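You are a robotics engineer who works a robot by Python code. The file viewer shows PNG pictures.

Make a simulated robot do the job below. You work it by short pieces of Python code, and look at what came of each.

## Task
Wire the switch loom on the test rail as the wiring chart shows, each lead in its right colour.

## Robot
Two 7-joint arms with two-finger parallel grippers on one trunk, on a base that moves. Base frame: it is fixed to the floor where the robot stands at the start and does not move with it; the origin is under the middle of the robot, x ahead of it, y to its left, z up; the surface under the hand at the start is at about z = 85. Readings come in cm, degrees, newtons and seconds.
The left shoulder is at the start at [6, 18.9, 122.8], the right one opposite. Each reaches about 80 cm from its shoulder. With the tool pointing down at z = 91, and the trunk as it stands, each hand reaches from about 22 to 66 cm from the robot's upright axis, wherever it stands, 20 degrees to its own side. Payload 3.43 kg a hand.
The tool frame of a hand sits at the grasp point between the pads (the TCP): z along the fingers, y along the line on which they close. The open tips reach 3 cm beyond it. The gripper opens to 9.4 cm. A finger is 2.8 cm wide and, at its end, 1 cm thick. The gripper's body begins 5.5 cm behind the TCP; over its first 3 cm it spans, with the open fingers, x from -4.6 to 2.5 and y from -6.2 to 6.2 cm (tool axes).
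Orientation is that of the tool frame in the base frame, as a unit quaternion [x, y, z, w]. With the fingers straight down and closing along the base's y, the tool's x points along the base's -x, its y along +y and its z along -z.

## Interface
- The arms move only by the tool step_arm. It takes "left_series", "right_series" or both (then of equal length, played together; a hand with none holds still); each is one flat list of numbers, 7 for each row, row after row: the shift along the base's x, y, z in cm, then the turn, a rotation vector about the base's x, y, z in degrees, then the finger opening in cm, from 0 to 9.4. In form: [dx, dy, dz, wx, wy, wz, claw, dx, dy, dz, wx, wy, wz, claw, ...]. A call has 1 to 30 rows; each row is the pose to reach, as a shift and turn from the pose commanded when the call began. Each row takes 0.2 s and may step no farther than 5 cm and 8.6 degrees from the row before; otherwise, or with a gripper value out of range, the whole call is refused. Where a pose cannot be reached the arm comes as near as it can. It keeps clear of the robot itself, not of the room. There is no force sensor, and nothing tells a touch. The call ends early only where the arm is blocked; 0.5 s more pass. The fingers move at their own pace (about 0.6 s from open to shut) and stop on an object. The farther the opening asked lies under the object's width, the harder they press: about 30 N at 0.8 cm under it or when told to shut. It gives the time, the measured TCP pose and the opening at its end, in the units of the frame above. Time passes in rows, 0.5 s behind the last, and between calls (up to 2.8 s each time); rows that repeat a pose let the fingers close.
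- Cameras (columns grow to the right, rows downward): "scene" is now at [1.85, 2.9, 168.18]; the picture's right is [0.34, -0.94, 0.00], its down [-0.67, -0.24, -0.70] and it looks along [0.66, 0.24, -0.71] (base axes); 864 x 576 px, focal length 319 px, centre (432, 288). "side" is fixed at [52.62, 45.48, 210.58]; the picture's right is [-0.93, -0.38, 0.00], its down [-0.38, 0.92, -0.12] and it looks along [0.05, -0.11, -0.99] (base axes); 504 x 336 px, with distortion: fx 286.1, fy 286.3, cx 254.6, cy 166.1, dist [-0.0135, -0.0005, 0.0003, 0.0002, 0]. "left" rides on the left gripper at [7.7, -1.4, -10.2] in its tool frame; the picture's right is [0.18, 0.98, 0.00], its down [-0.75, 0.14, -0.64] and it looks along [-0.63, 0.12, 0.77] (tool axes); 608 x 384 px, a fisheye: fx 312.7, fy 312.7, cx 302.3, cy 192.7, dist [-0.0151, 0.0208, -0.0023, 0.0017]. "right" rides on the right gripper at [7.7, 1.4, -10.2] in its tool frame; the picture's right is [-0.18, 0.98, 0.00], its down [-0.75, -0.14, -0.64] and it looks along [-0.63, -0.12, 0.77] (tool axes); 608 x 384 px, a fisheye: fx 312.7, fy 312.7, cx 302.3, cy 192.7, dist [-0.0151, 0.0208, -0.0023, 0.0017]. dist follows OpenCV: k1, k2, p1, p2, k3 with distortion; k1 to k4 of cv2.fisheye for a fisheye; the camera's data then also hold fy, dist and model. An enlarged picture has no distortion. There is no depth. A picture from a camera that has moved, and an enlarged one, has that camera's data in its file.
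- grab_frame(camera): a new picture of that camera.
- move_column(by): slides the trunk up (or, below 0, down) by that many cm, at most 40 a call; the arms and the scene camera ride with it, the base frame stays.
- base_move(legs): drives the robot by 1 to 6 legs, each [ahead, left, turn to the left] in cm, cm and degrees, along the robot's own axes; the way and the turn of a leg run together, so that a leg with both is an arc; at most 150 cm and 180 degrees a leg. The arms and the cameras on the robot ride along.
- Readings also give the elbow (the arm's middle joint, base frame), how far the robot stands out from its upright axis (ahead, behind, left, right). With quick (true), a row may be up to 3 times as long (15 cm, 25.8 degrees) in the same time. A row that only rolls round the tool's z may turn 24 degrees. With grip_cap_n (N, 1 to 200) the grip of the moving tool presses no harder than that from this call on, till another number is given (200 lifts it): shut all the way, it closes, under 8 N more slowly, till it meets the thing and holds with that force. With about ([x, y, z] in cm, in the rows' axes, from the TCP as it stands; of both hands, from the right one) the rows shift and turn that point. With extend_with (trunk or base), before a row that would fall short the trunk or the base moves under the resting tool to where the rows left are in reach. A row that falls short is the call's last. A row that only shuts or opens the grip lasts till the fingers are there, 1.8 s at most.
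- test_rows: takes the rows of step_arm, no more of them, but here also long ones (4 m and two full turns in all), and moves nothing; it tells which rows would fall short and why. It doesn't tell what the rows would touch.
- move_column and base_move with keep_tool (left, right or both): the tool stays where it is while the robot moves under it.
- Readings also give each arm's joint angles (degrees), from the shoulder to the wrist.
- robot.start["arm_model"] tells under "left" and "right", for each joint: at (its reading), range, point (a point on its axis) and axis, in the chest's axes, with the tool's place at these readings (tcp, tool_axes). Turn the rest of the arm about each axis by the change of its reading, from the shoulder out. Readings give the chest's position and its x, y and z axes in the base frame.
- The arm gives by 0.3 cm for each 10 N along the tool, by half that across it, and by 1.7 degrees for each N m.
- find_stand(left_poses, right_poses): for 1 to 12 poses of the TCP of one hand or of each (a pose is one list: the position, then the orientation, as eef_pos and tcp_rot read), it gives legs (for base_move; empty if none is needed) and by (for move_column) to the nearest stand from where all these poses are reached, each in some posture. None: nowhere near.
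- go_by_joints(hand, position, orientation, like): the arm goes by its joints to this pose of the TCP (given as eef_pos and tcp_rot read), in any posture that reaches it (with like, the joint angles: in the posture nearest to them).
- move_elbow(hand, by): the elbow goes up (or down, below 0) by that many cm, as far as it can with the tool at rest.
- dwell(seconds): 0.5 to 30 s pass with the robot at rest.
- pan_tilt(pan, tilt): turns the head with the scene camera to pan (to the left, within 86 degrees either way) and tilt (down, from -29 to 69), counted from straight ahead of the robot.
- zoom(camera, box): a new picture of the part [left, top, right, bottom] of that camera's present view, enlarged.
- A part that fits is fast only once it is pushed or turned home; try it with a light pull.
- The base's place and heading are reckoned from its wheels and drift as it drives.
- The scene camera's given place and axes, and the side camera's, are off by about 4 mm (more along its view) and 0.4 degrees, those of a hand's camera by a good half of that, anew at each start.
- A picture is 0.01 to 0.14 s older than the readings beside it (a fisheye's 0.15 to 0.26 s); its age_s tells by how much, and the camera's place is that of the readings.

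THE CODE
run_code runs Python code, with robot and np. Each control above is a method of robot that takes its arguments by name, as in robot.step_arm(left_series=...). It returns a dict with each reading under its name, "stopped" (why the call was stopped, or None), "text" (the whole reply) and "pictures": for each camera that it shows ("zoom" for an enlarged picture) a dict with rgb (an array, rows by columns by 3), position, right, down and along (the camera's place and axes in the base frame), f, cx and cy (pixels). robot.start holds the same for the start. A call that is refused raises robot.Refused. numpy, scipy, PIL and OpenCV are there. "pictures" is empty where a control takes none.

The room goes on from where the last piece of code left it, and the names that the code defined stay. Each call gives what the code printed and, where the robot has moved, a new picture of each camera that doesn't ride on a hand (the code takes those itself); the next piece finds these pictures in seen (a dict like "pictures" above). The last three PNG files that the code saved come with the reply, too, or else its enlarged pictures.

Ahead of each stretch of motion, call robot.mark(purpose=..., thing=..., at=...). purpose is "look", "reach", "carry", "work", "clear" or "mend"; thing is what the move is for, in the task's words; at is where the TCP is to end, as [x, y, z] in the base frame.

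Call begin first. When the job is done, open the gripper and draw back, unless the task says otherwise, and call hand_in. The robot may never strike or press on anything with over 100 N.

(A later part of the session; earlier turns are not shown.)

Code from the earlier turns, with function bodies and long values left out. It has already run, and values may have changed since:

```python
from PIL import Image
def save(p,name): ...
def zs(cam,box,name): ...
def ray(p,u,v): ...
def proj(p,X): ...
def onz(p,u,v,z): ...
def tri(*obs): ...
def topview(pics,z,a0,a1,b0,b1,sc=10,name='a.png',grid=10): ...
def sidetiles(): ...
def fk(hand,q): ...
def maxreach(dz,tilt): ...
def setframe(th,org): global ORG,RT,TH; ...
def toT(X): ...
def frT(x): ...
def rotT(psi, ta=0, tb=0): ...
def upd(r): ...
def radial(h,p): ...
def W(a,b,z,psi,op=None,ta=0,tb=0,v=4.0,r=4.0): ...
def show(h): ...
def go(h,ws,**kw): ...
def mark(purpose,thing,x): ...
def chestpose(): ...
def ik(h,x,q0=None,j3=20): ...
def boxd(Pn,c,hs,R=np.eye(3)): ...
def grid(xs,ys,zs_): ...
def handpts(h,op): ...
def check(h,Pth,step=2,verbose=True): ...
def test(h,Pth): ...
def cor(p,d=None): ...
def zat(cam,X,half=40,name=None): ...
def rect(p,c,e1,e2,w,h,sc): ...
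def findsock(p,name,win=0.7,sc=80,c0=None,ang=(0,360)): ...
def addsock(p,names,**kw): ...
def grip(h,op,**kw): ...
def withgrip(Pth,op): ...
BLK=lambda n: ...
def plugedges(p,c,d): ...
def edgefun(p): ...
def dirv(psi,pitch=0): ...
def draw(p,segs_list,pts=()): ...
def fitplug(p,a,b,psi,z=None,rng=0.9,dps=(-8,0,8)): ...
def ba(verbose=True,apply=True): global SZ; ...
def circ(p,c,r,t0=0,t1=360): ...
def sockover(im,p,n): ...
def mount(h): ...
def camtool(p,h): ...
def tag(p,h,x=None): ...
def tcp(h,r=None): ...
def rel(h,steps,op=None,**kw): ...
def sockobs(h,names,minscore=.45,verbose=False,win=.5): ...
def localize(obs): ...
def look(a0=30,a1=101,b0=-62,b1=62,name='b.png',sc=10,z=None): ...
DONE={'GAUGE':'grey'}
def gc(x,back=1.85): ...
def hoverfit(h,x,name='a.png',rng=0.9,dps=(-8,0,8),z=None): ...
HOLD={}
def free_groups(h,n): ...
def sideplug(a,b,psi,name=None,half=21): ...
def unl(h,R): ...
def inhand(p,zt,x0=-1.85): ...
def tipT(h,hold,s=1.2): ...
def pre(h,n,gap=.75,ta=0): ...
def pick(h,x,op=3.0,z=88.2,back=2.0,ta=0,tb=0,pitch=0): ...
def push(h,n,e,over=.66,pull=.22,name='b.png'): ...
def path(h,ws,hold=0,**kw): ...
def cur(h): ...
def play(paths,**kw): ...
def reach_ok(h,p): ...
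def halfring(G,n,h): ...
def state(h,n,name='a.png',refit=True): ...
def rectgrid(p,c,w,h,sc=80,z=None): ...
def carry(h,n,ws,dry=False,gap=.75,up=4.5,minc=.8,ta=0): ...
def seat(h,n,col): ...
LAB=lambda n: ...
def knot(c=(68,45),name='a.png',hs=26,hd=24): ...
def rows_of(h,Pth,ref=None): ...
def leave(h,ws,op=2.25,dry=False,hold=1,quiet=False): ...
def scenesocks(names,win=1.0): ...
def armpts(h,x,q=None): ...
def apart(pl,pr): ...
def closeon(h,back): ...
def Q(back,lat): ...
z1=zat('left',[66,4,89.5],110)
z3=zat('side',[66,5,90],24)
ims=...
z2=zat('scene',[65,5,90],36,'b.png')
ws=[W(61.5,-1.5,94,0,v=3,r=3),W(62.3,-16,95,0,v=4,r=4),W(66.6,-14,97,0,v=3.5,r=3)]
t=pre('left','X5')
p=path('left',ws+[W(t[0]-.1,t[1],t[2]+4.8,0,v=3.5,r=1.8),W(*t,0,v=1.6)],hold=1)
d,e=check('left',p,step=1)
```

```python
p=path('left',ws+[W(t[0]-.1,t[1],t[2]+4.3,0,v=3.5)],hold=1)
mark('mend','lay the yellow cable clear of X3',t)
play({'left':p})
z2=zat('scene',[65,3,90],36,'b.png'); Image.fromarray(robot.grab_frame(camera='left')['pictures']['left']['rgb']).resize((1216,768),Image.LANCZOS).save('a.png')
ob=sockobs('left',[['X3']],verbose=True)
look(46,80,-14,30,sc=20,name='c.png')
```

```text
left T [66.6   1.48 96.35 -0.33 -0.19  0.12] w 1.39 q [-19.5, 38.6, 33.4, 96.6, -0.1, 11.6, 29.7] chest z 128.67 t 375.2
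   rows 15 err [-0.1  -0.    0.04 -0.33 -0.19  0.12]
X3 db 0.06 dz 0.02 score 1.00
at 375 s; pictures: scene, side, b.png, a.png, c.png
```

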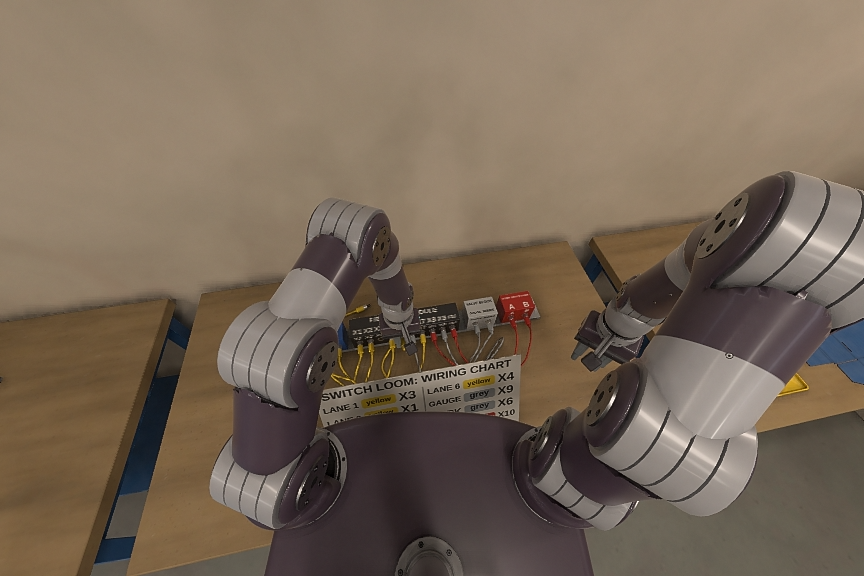

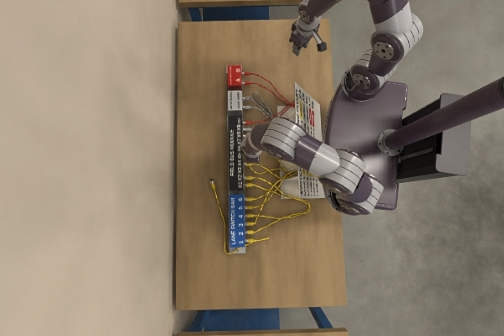

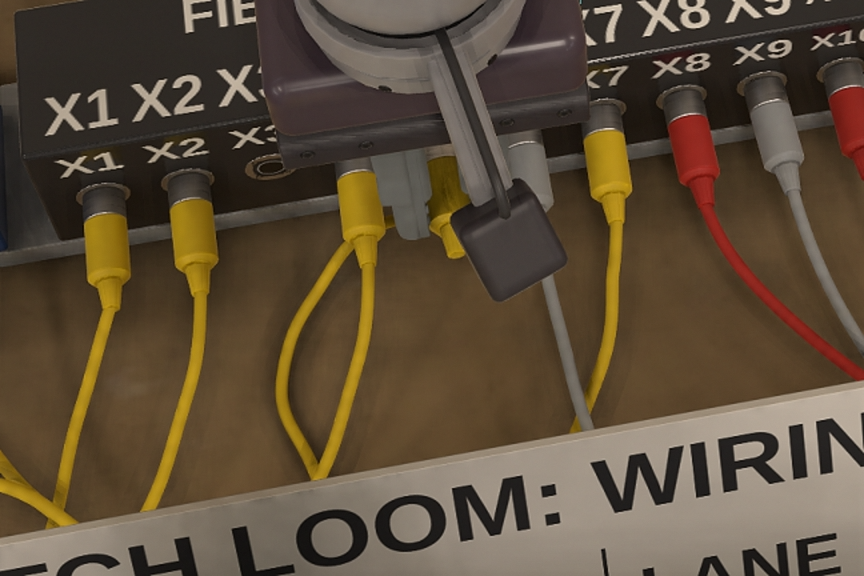

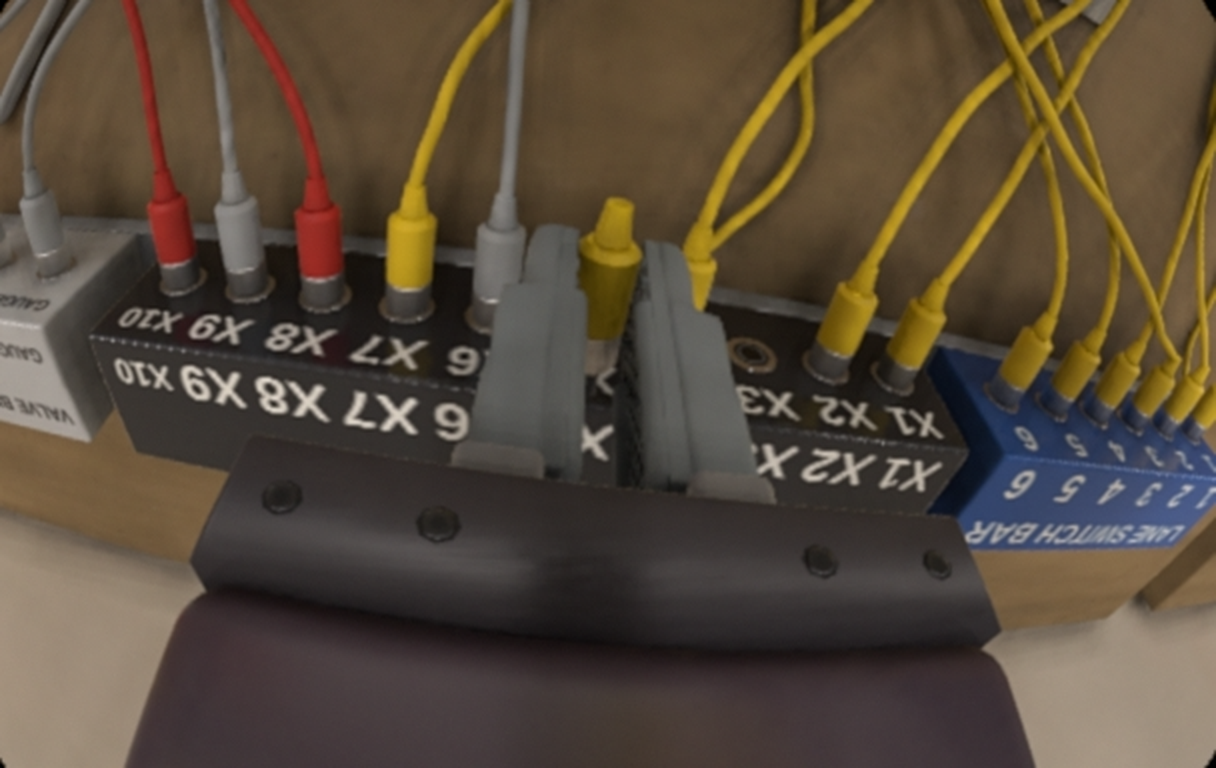

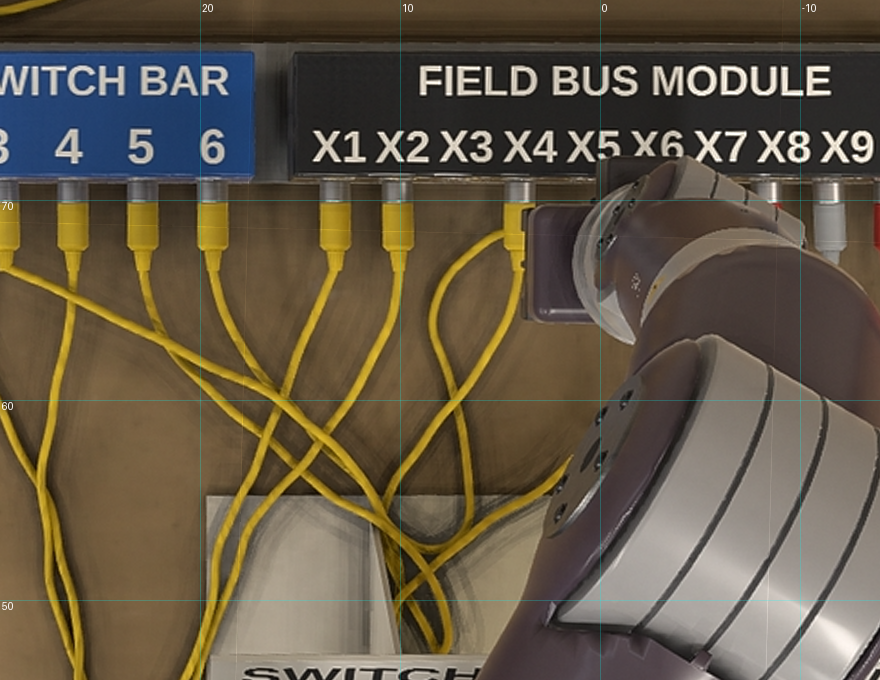

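```python
t=pre('left','X5')
p=path('left',[W(*t,0,v=1.8)],hold=1)
mark('carry','yellow plug to X5',t)
play({'left':p})
e,ob=state('left','X5'); z2=zat('scene',[67,4,89],30,'b.png')
```

```text
left T [66.83  1.55 91.92  0.12  0.24  0.1 ] w 1.39 q [-19.4, 45.9, 34.7, 91.3, -1.4, 7.9, 31.4] chest z 128.67 t 376.5
   rows 6 err [ 0.03  0.07 -0.08  0.12  0.24  0.1 ]
in hand x -1.953 y 0.082 z 2.51 score 0.50
half ring [ 0.12 -0.06] score 0.90 from the others [ 0.05 -0.09]
['X3'] shift [-0.05 -0.12  0.12] rms 0.7 | tip-socket [-0.76 -0.05  0.05] D -0.71 ang [0.12 0.24 0.1 ]
at 377 s; pictures: scene, side, a.png, b.png
```

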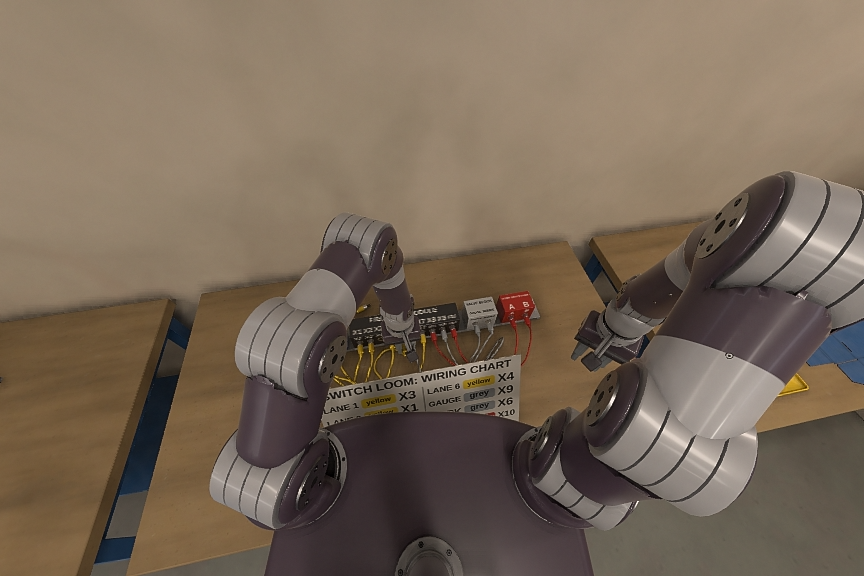

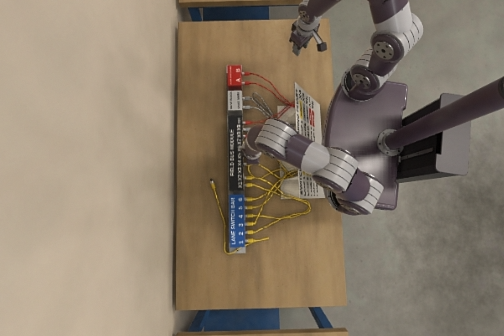

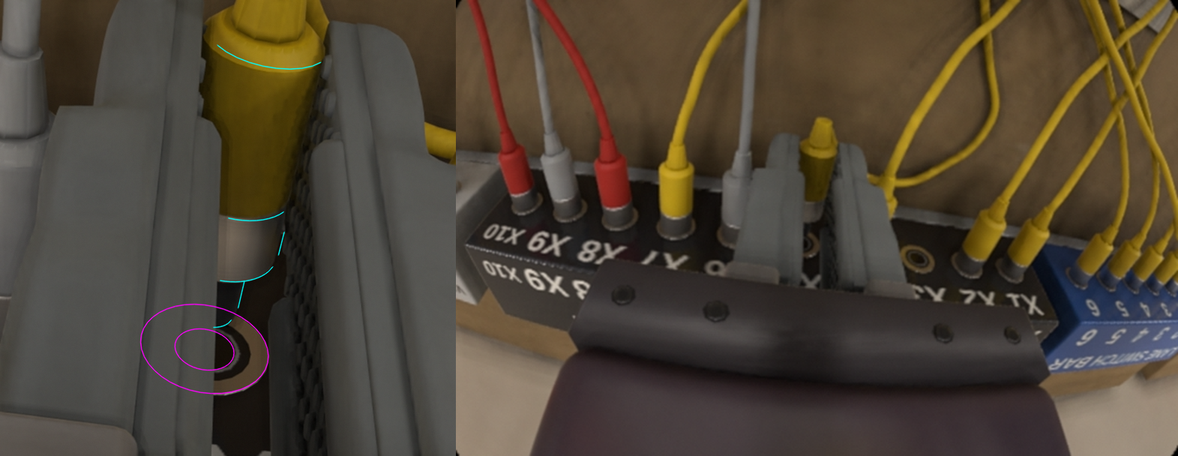

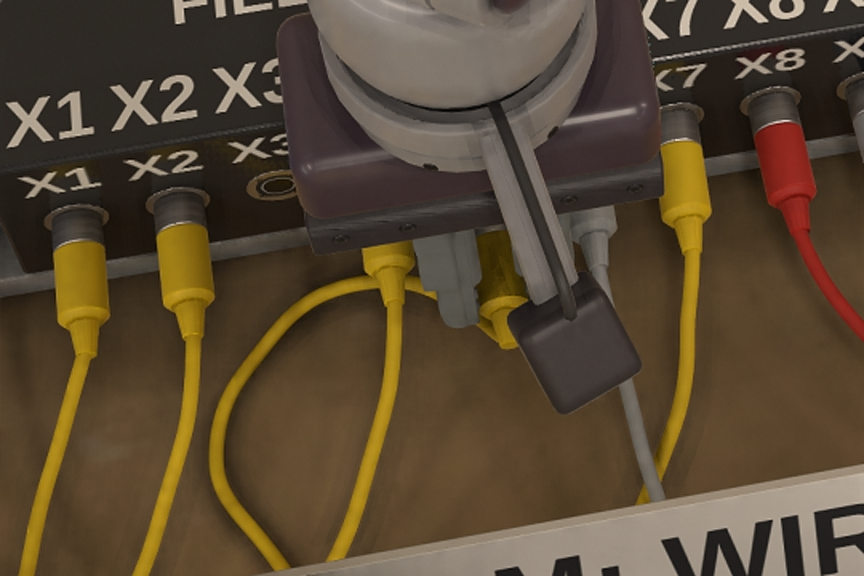

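```python
ok=seat('left','X5','yellow'); assert ok
en=np.array([84.9,11.2,-73.])
ws=[W(73,4,101.5,-22,op=2.7,v=4,r=4),W(82,11,99.5,-62,v=4,r=3),W(*gc(en,1.5),94.5,en[2],v=3)]
mark('reach','free plug of the LANE 1 lead',[*gc(en,2),88.2])
leave('left',ws)
en=hoverfit('left',en,name='c.png')
```

```text
in hand x -1.950 y 0.084 z 2.51 score 0.50
half ring [ 0.12 -0.06] score 0.90 from the others [ 0.05 -0.09]
['X3'] shift [-0.05 -0.12  0.12] rms 0.7 | tip-socket [-0.76 -0.04  0.05] D -0.71 ang [0.12 0.24 0.1 ]
left T [68.8   1.55 92.06  0.23  0.29  0.07] w 1.39 q [-17.9, 47.8, 33.0, 88.3, -1.3, 10.6, 29.9] chest z 128.74 t 378.4
['X3'] shift [-0.06 -0.04 -0.07] rms 0.1 | tip-socket [1.21 0.04 0.  ] D 1.21 ang [0.23 0.29 0.07]
SEATED
check left rows 13 ikerr 0.00 j6max 35 j7 -66..24 j2min 42 [(('finger', 'blocks'), (1.7, 0)), (('body', 'blocks'), (7.0, 12)), (('cam', 'chart'), (7.2, 0)), (('body', 'wall'), (10.6, 12))]
left T [ 84.33  12.67  94.4  -72.91  -0.33  -0.09] w 2.72 q [3.1, 61.6, 18.9, 65.3, 0.3, 34.4, -65.7] chest z 128.75 t 382.5
   rows 16 err [-0.13  0.04 -0.1   0.09 -0.33 -0.09]
plug front [ 85.    11.33 -73.54] score 0.68
at 382 s; pictures: scene, side, a.png, b.png, c.png
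```

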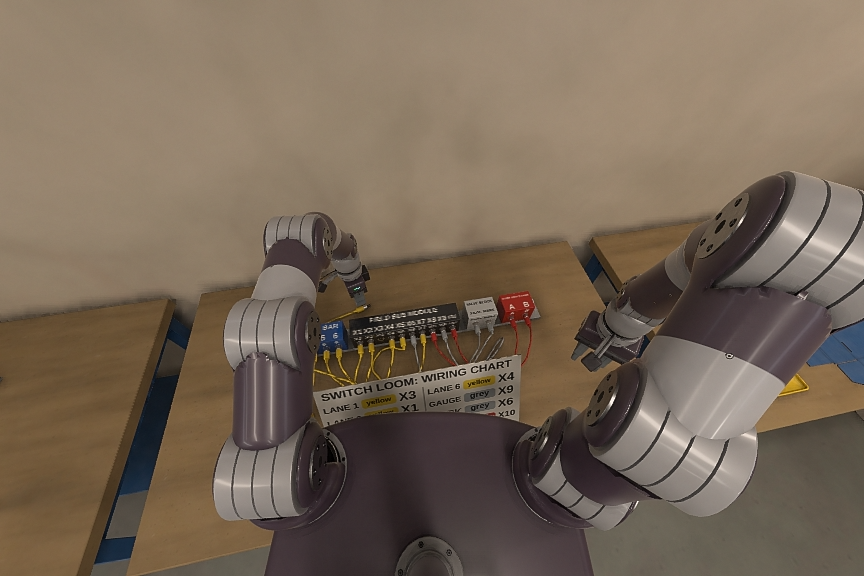

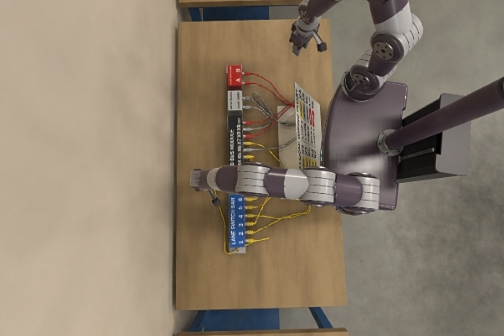

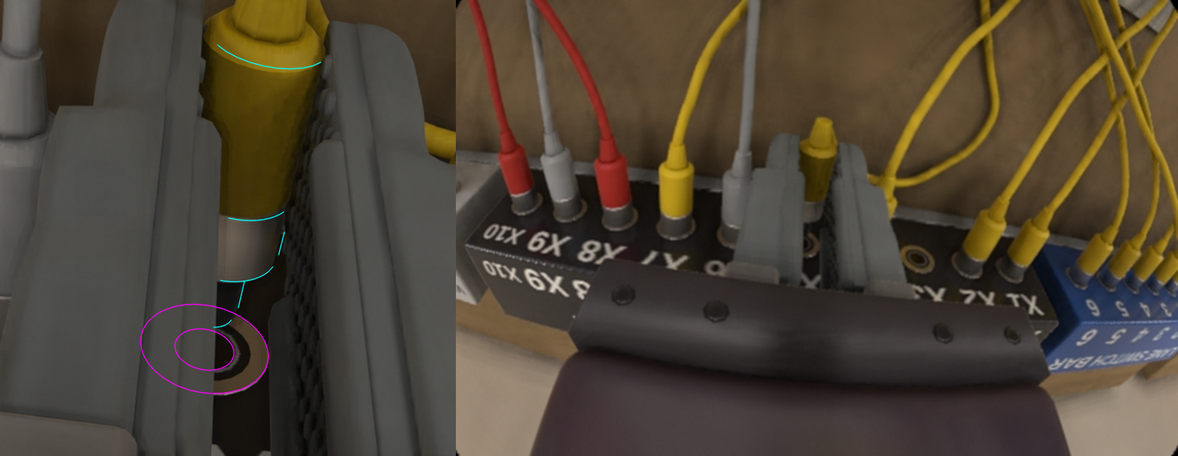

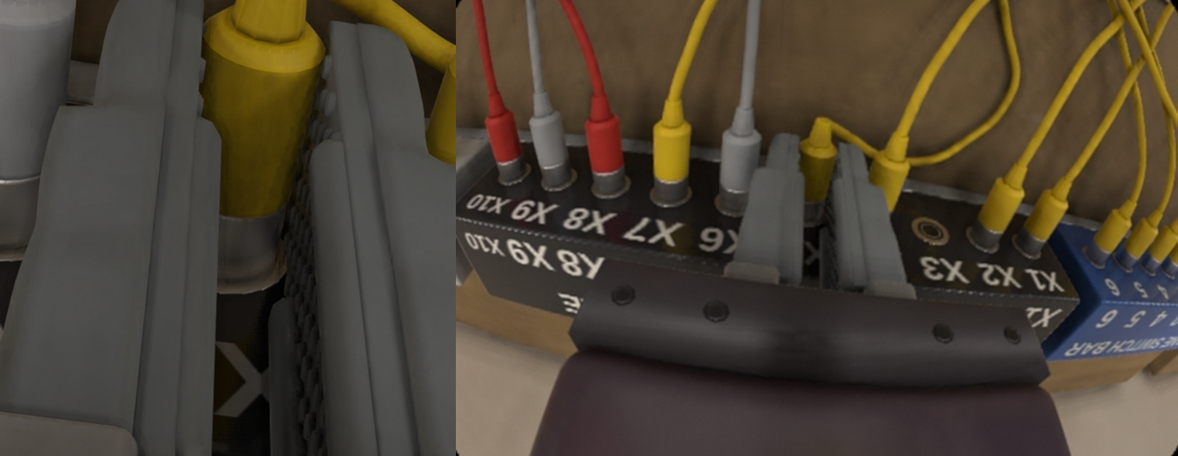

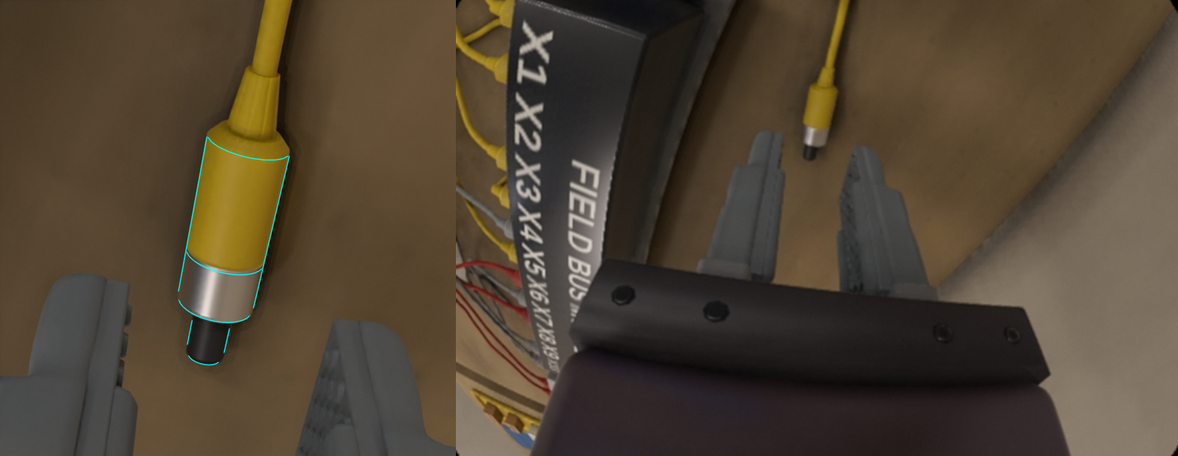

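```python
im=pick('left',en,op=2.7,back=2.0); Image.fromarray(im).save('c.png')
assert -2.5<HOLD['left'][0]<-1.5
t=pre('left','X3')
ws=[W(83.5,17,100,-66,v=4,r=6),W(74,34,119,-46,ta=12,tb=6,v=4.8,r=8),W(56,40,133,-24,ta=14,tb=15,v=4.5,r=6),W(58.5,24,118,-10,ta=4,tb=1,v=4.5,r=7),W(63,10,106,0,v=4.5,r=5),W(t[0]-.4,t[1],t[2]+4.5,0,v=3.5)]
p=path('left',ws,hold=1); d,e=check('left',p[2:]); reach_ok('left',p); print(len(p)); assert d>1.5 and len(p)<=30
mark('carry','yellow plug to X3',t)
play({'left':p})
z2=zat('scene',[65,20,90],70,'b.png'); Image.fromarray(robot.grab_frame(camera='left')['pictures']['left']['rgb']).resize((1216,768),Image.LANCZOS).save('a.png')
look(40,86,-10,50,sc=16,name='c.png')
```

```text
left T [ 84.31  13.15  88.18 -73.73   0.01   0.01] w 1.37 q [3.7, 72.0, 18.3, 57.9, 0.2, 31.7, -67.1] chest z 128.74 t 385.0
   rows 8 err [-0.12 -0.1  -0.02 -0.19  0.01  0.01]
in hand x -2.027 y 0.054 z 2.39 score 0.54
check left rows 28 ikerr 0.00 j6max 43 j7 -66..20 j2min -18 [(('cam', 'chart'), (2.4, 22)), (('finger', 'blocks'), (3.0, 27)), (('finger', 'chart'), (6.9, 18)), (('body', 'blocks'), (7.2, 0))]
30
left T [66.25  7.51 96.43 -0.33  0.12  0.08] w 1.37 q [-10.5, 35.0, 36.4, 101.9, -1.4, 6.6, 22.1] chest z 128.67 t 391.2
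   rows 30 err [-0.08 -0.01  0.04 -0.33  0.12  0.08]
at 391 s; pictures: scene, side, b.png, a.png, c.png
```

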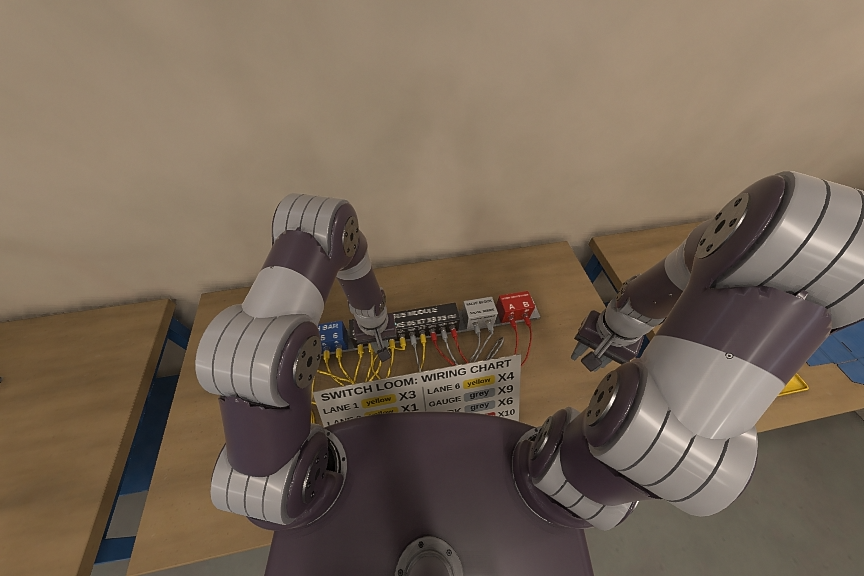

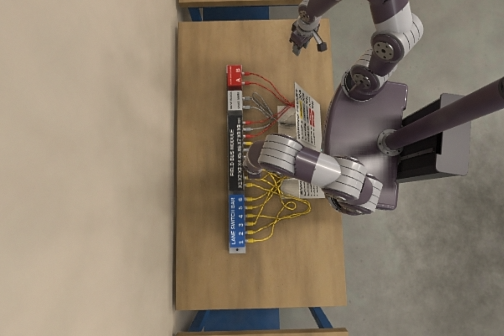

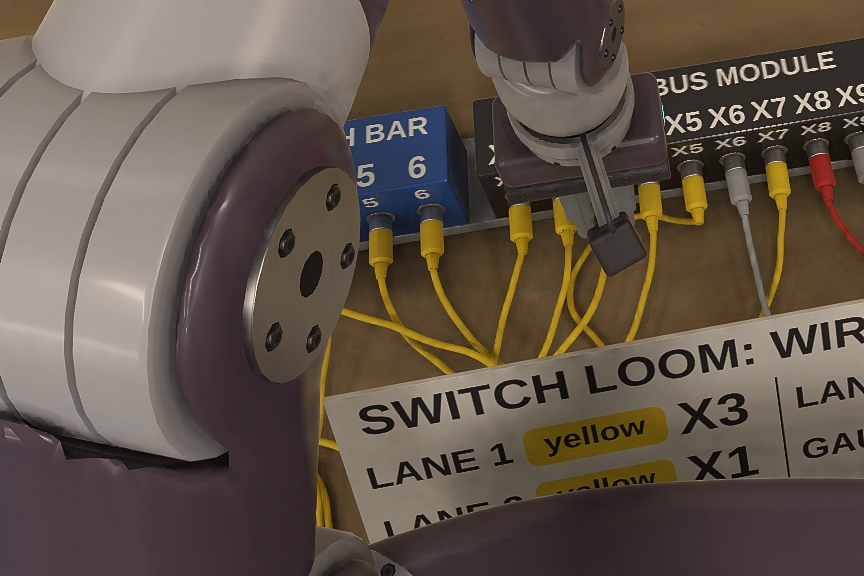

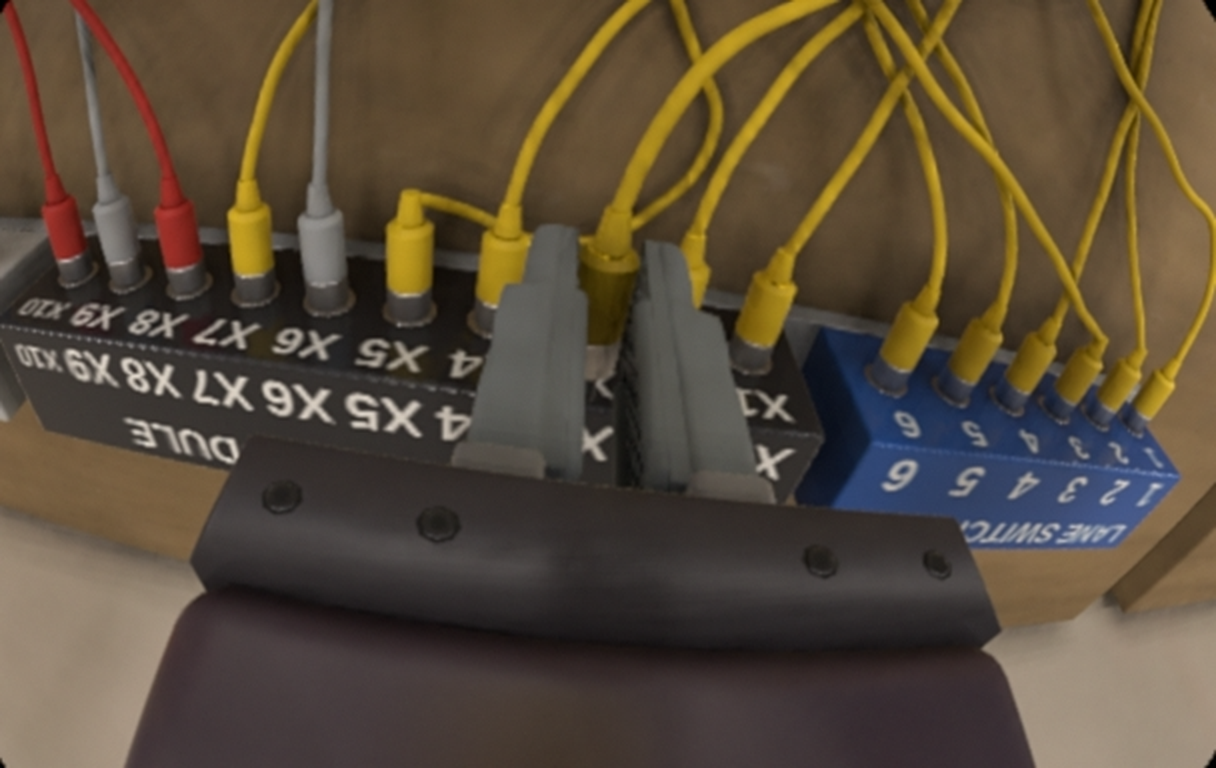

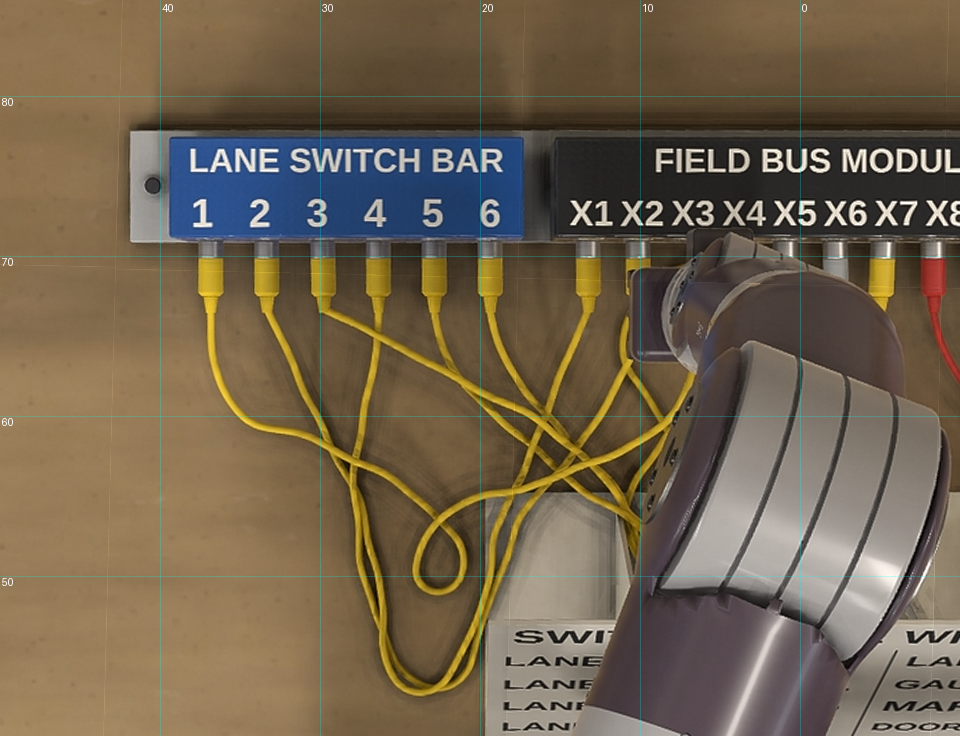

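```python
t=pre('left','X3')+[0,.05,0]
p=path('left',[W(t[0]-.1,t[1],t[2]+1.5,0,v=2.3,r=1.2),W(*t,0,v=1.5)],hold=1)
play({'left':p})
e,ob=state('left','X3')
```

```text
left T [66.68  7.42 91.88  0.21  0.06  0.11] w 1.37 q [-10.2, 43.5, 37.8, 95.1, -2.9, 3.5, 23.7] chest z 128.67 t 392.7
   rows 6 err [-0.04 -0.15 -0.01  0.21  0.06  0.11]
in hand x -2.044 y 0.046 z 2.39 score 0.49
half ring [-0.12 -0.1 ] score 0.88 from the others [-0. -0.]
[] shift [0.04 0.13 0.05] rms 0.1 | tip-socket [-0.73  0.04  0.05] D -0.69 ang [0.21 0.06 0.11]
at 393 s; pictures: scene, side, a.png
```

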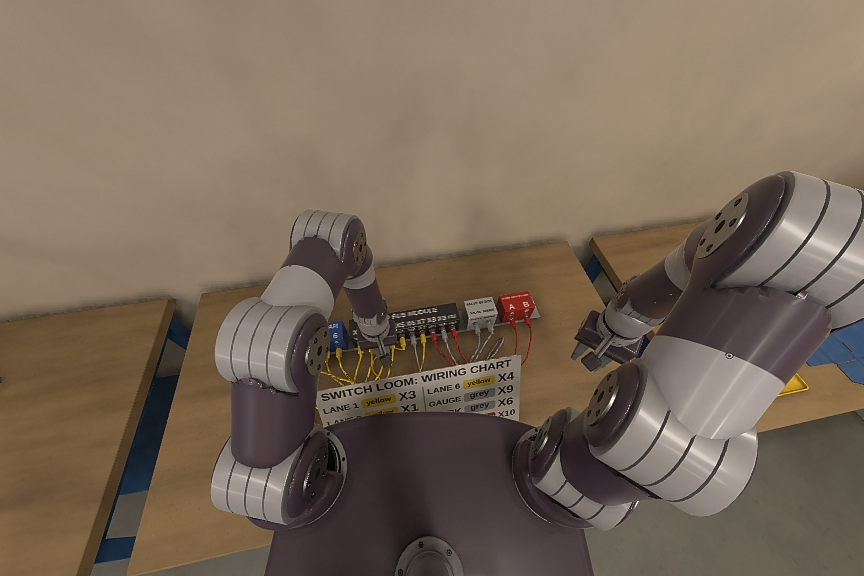

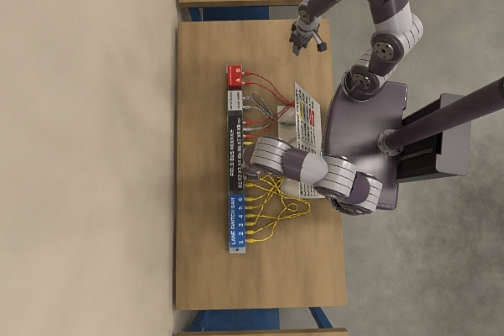

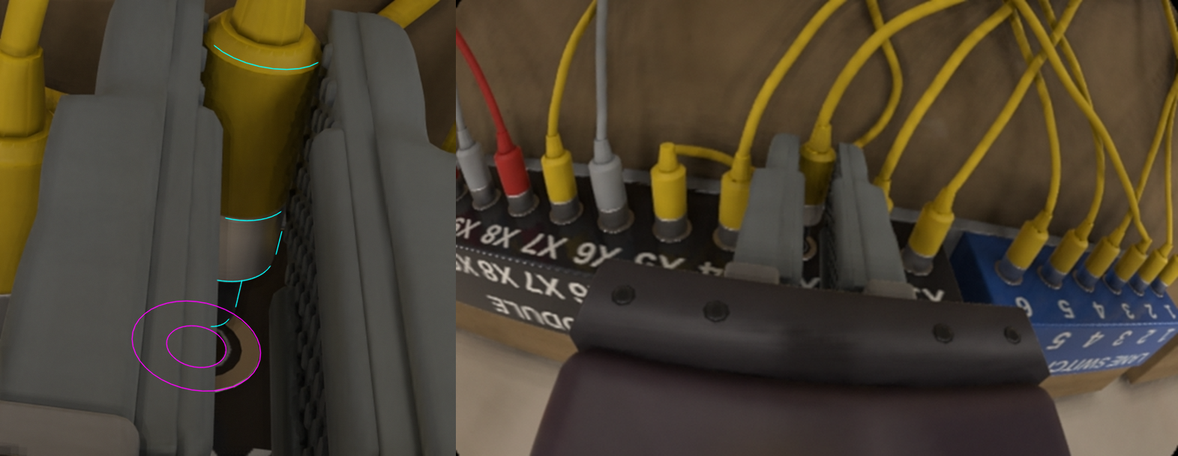

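```python
ok=seat('left','X3','yellow'); print(DONE,len(DONE))
```

```text
in hand x -2.048 y 0.049 z 2.39 score 0.49
half ring [-0.12 -0.09] score 0.88 from the others [-0. -0.]
[] shift [0.04 0.13 0.05] rms 0.1 | tip-socket [-0.73  0.04  0.04] D -0.69 ang [0.21 0.06 0.11]
left T [68.67  7.55 91.87  0.17  0.16  0.21] w 1.37 q [-9.1, 45.1, 35.9, 92.5, -1.9, 6.4, 21.7] chest z 128.67 t 394.6
[] shift [0. 0. 0.] rms 0.0 | tip-socket [ 1.22  0.05 -0.01] D 1.21 ang [0.17 0.16 0.21]
SEATED
{'GAUGE': 'grey', 'X9': 'grey', 'X4': 'yellow', 'L6': 'yellow', 'X7': 'yellow', 'L5': 'yellow', 'A': 'red', 'X10': 'red', 'X2': 'yellow', 'L2': 'yellow', 'X1': 'yellow', 'L4': 'yellow', 'X6': 'grey', 'MARK': 'grey', 'B': 'red', 'X8': 'red', 'L3': 'yellow', 'L1': 'yellow', 'X5': 'yellow', 'X3': 'yellow'} 20
at 395 s; pictures: scene, side, a.png, b.png
```

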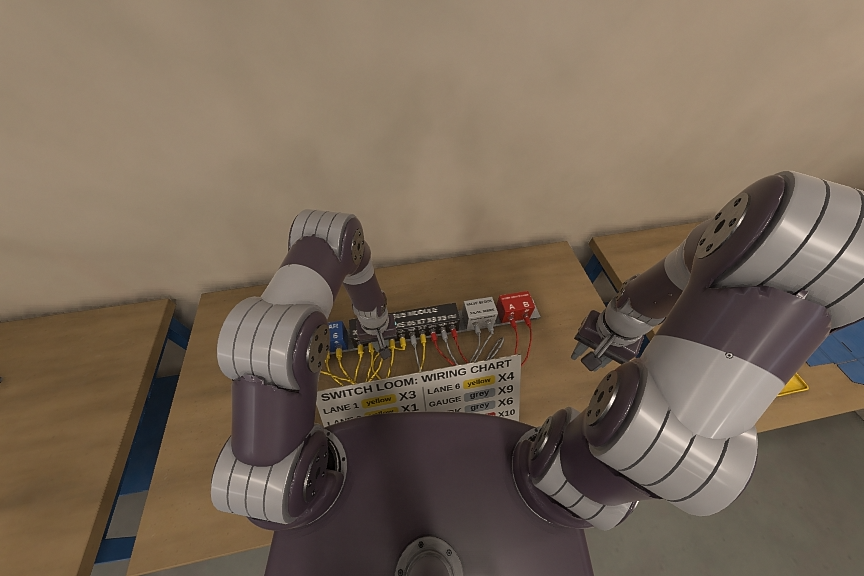

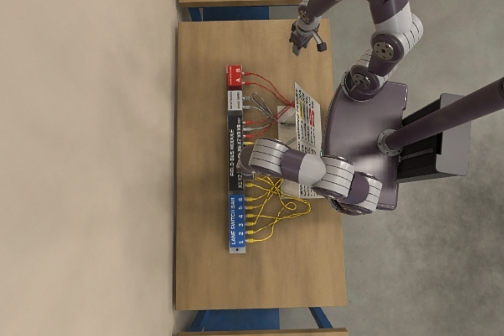

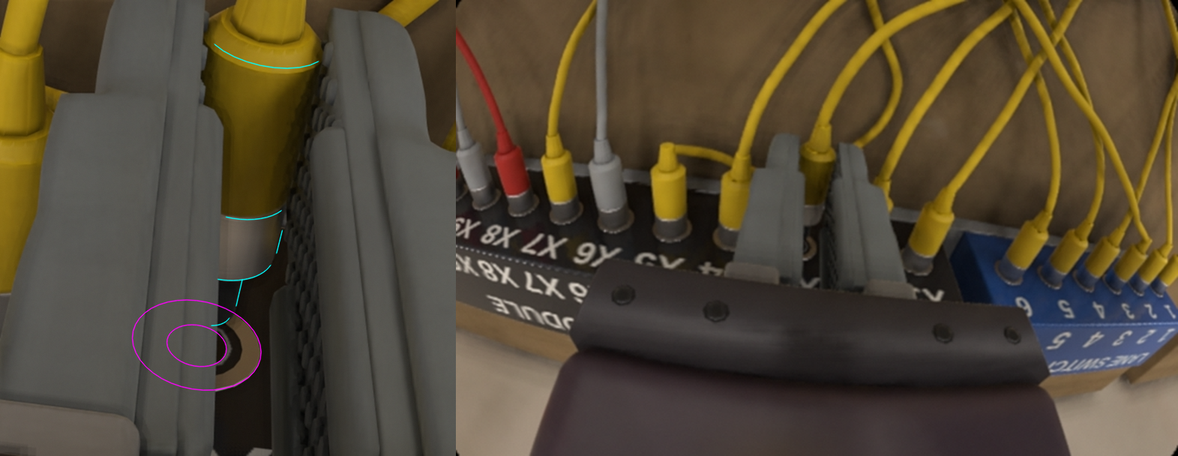

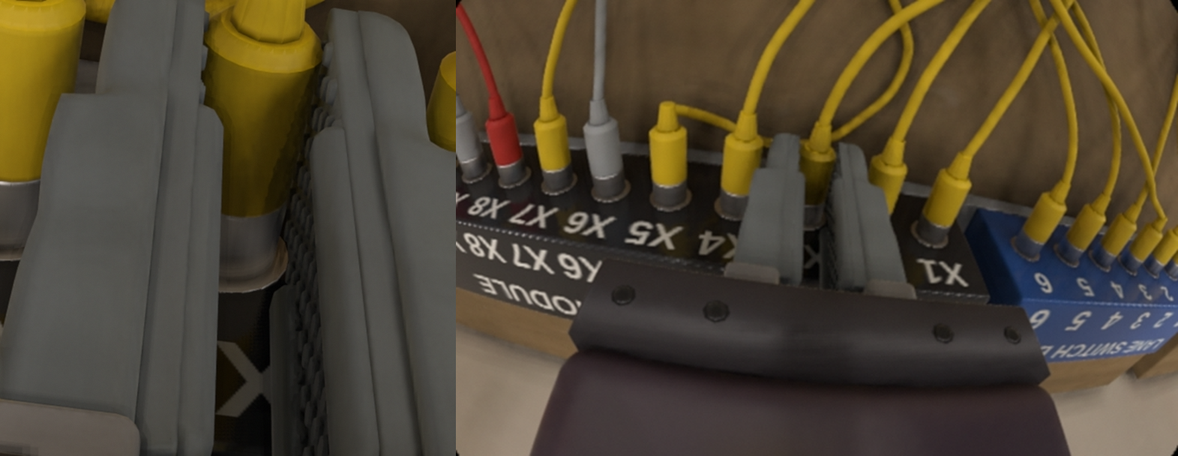

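```python
mark('clear','wired switch loom',[54,50,113])
leave('left',[W(67.5,18,107,5,op=5,v=4.8,r=6),W(63,36,112,20,op=6,v=4.8,r=7),W(54,50,113,35,v=4.5)])
look(34,82,-52,46,sc=14,name='a.png')
ims=[]
for b in (28,7,-9,-29):
    ref=robot.grab_frame(camera='scene')['pictures']['scene']; u,v=proj(ref,frT(np.array([69.5,b,90.])))
    z=robot.zoom(camera='scene',box=[float(u-54),float(v-36),float(u+54),float(v+36)])['pictures']['zoom']; ims.append(z['rgb'][110:470])
Image.fromarray(np.vstack([np.hstack(ims[:2]),np.hstack(ims[2:])])).save('b.png')
z=robot.zoom(camera='side',box=[280,100,340,210])['pictures']['zoom']; Image.fromarray(z['rgb']).rotate(-90,expand=True).save('c.png')
```

```text
check left rows 15 ikerr 0.00 j6max 34 j7 -26..20 j2min 15 [(('finger', 'blocks'), (2.0, 0)), (('cam', 'chart'), (6.3, 0)), (('cam', 'gus1'), (10.2, 0)), (('body', 'blocks'), (10.3, 0))]
left T [ 53.92  50.02 112.95  35.25  -0.25  -0.52] w 5.99 q [71.1, 16.8, 23.3, 105.1, 0.3, 35.2, -25.7] chest z 128.6 t 399.3
   rows 18 err [-0.08  0.02 -0.05  0.25 -0.25 -0.52]
at 399 s; pictures: scene, side, a.png, b.png, c.png
```

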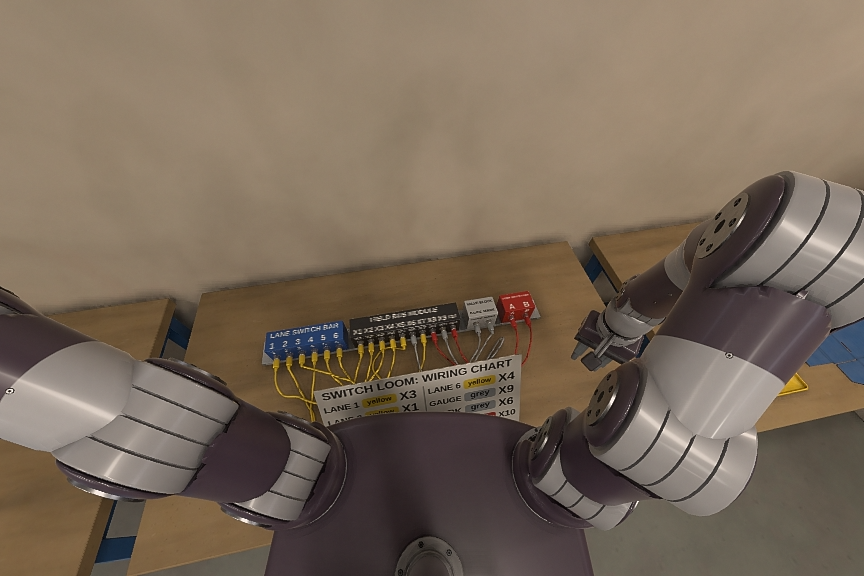

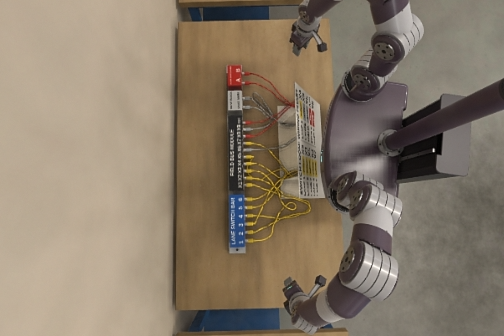

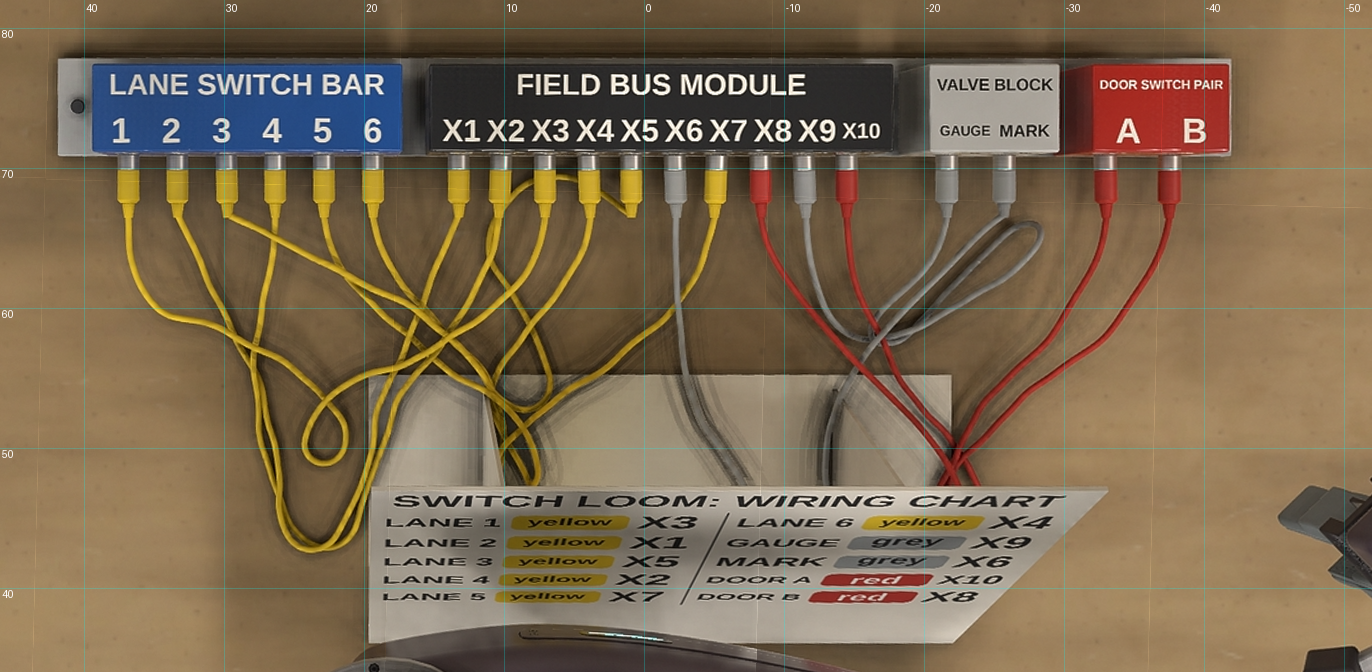

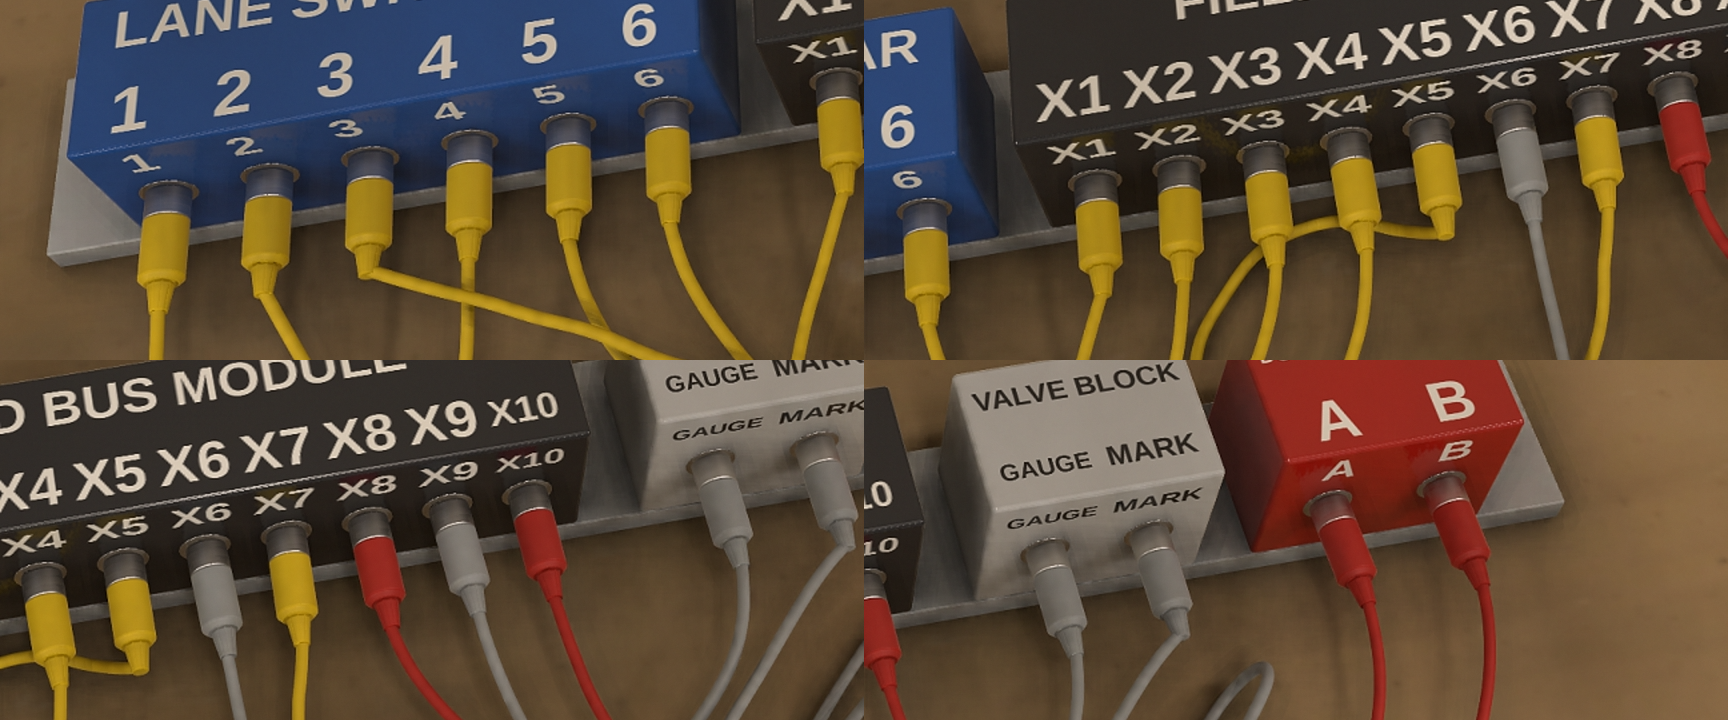

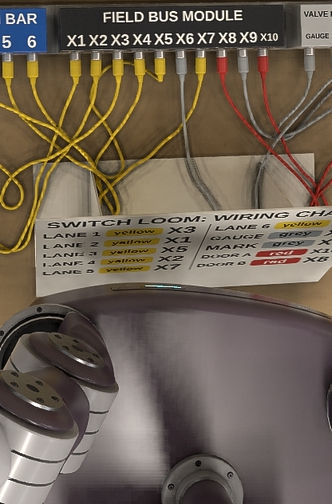

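Request:
hand_in()

```text
Handed in.
```

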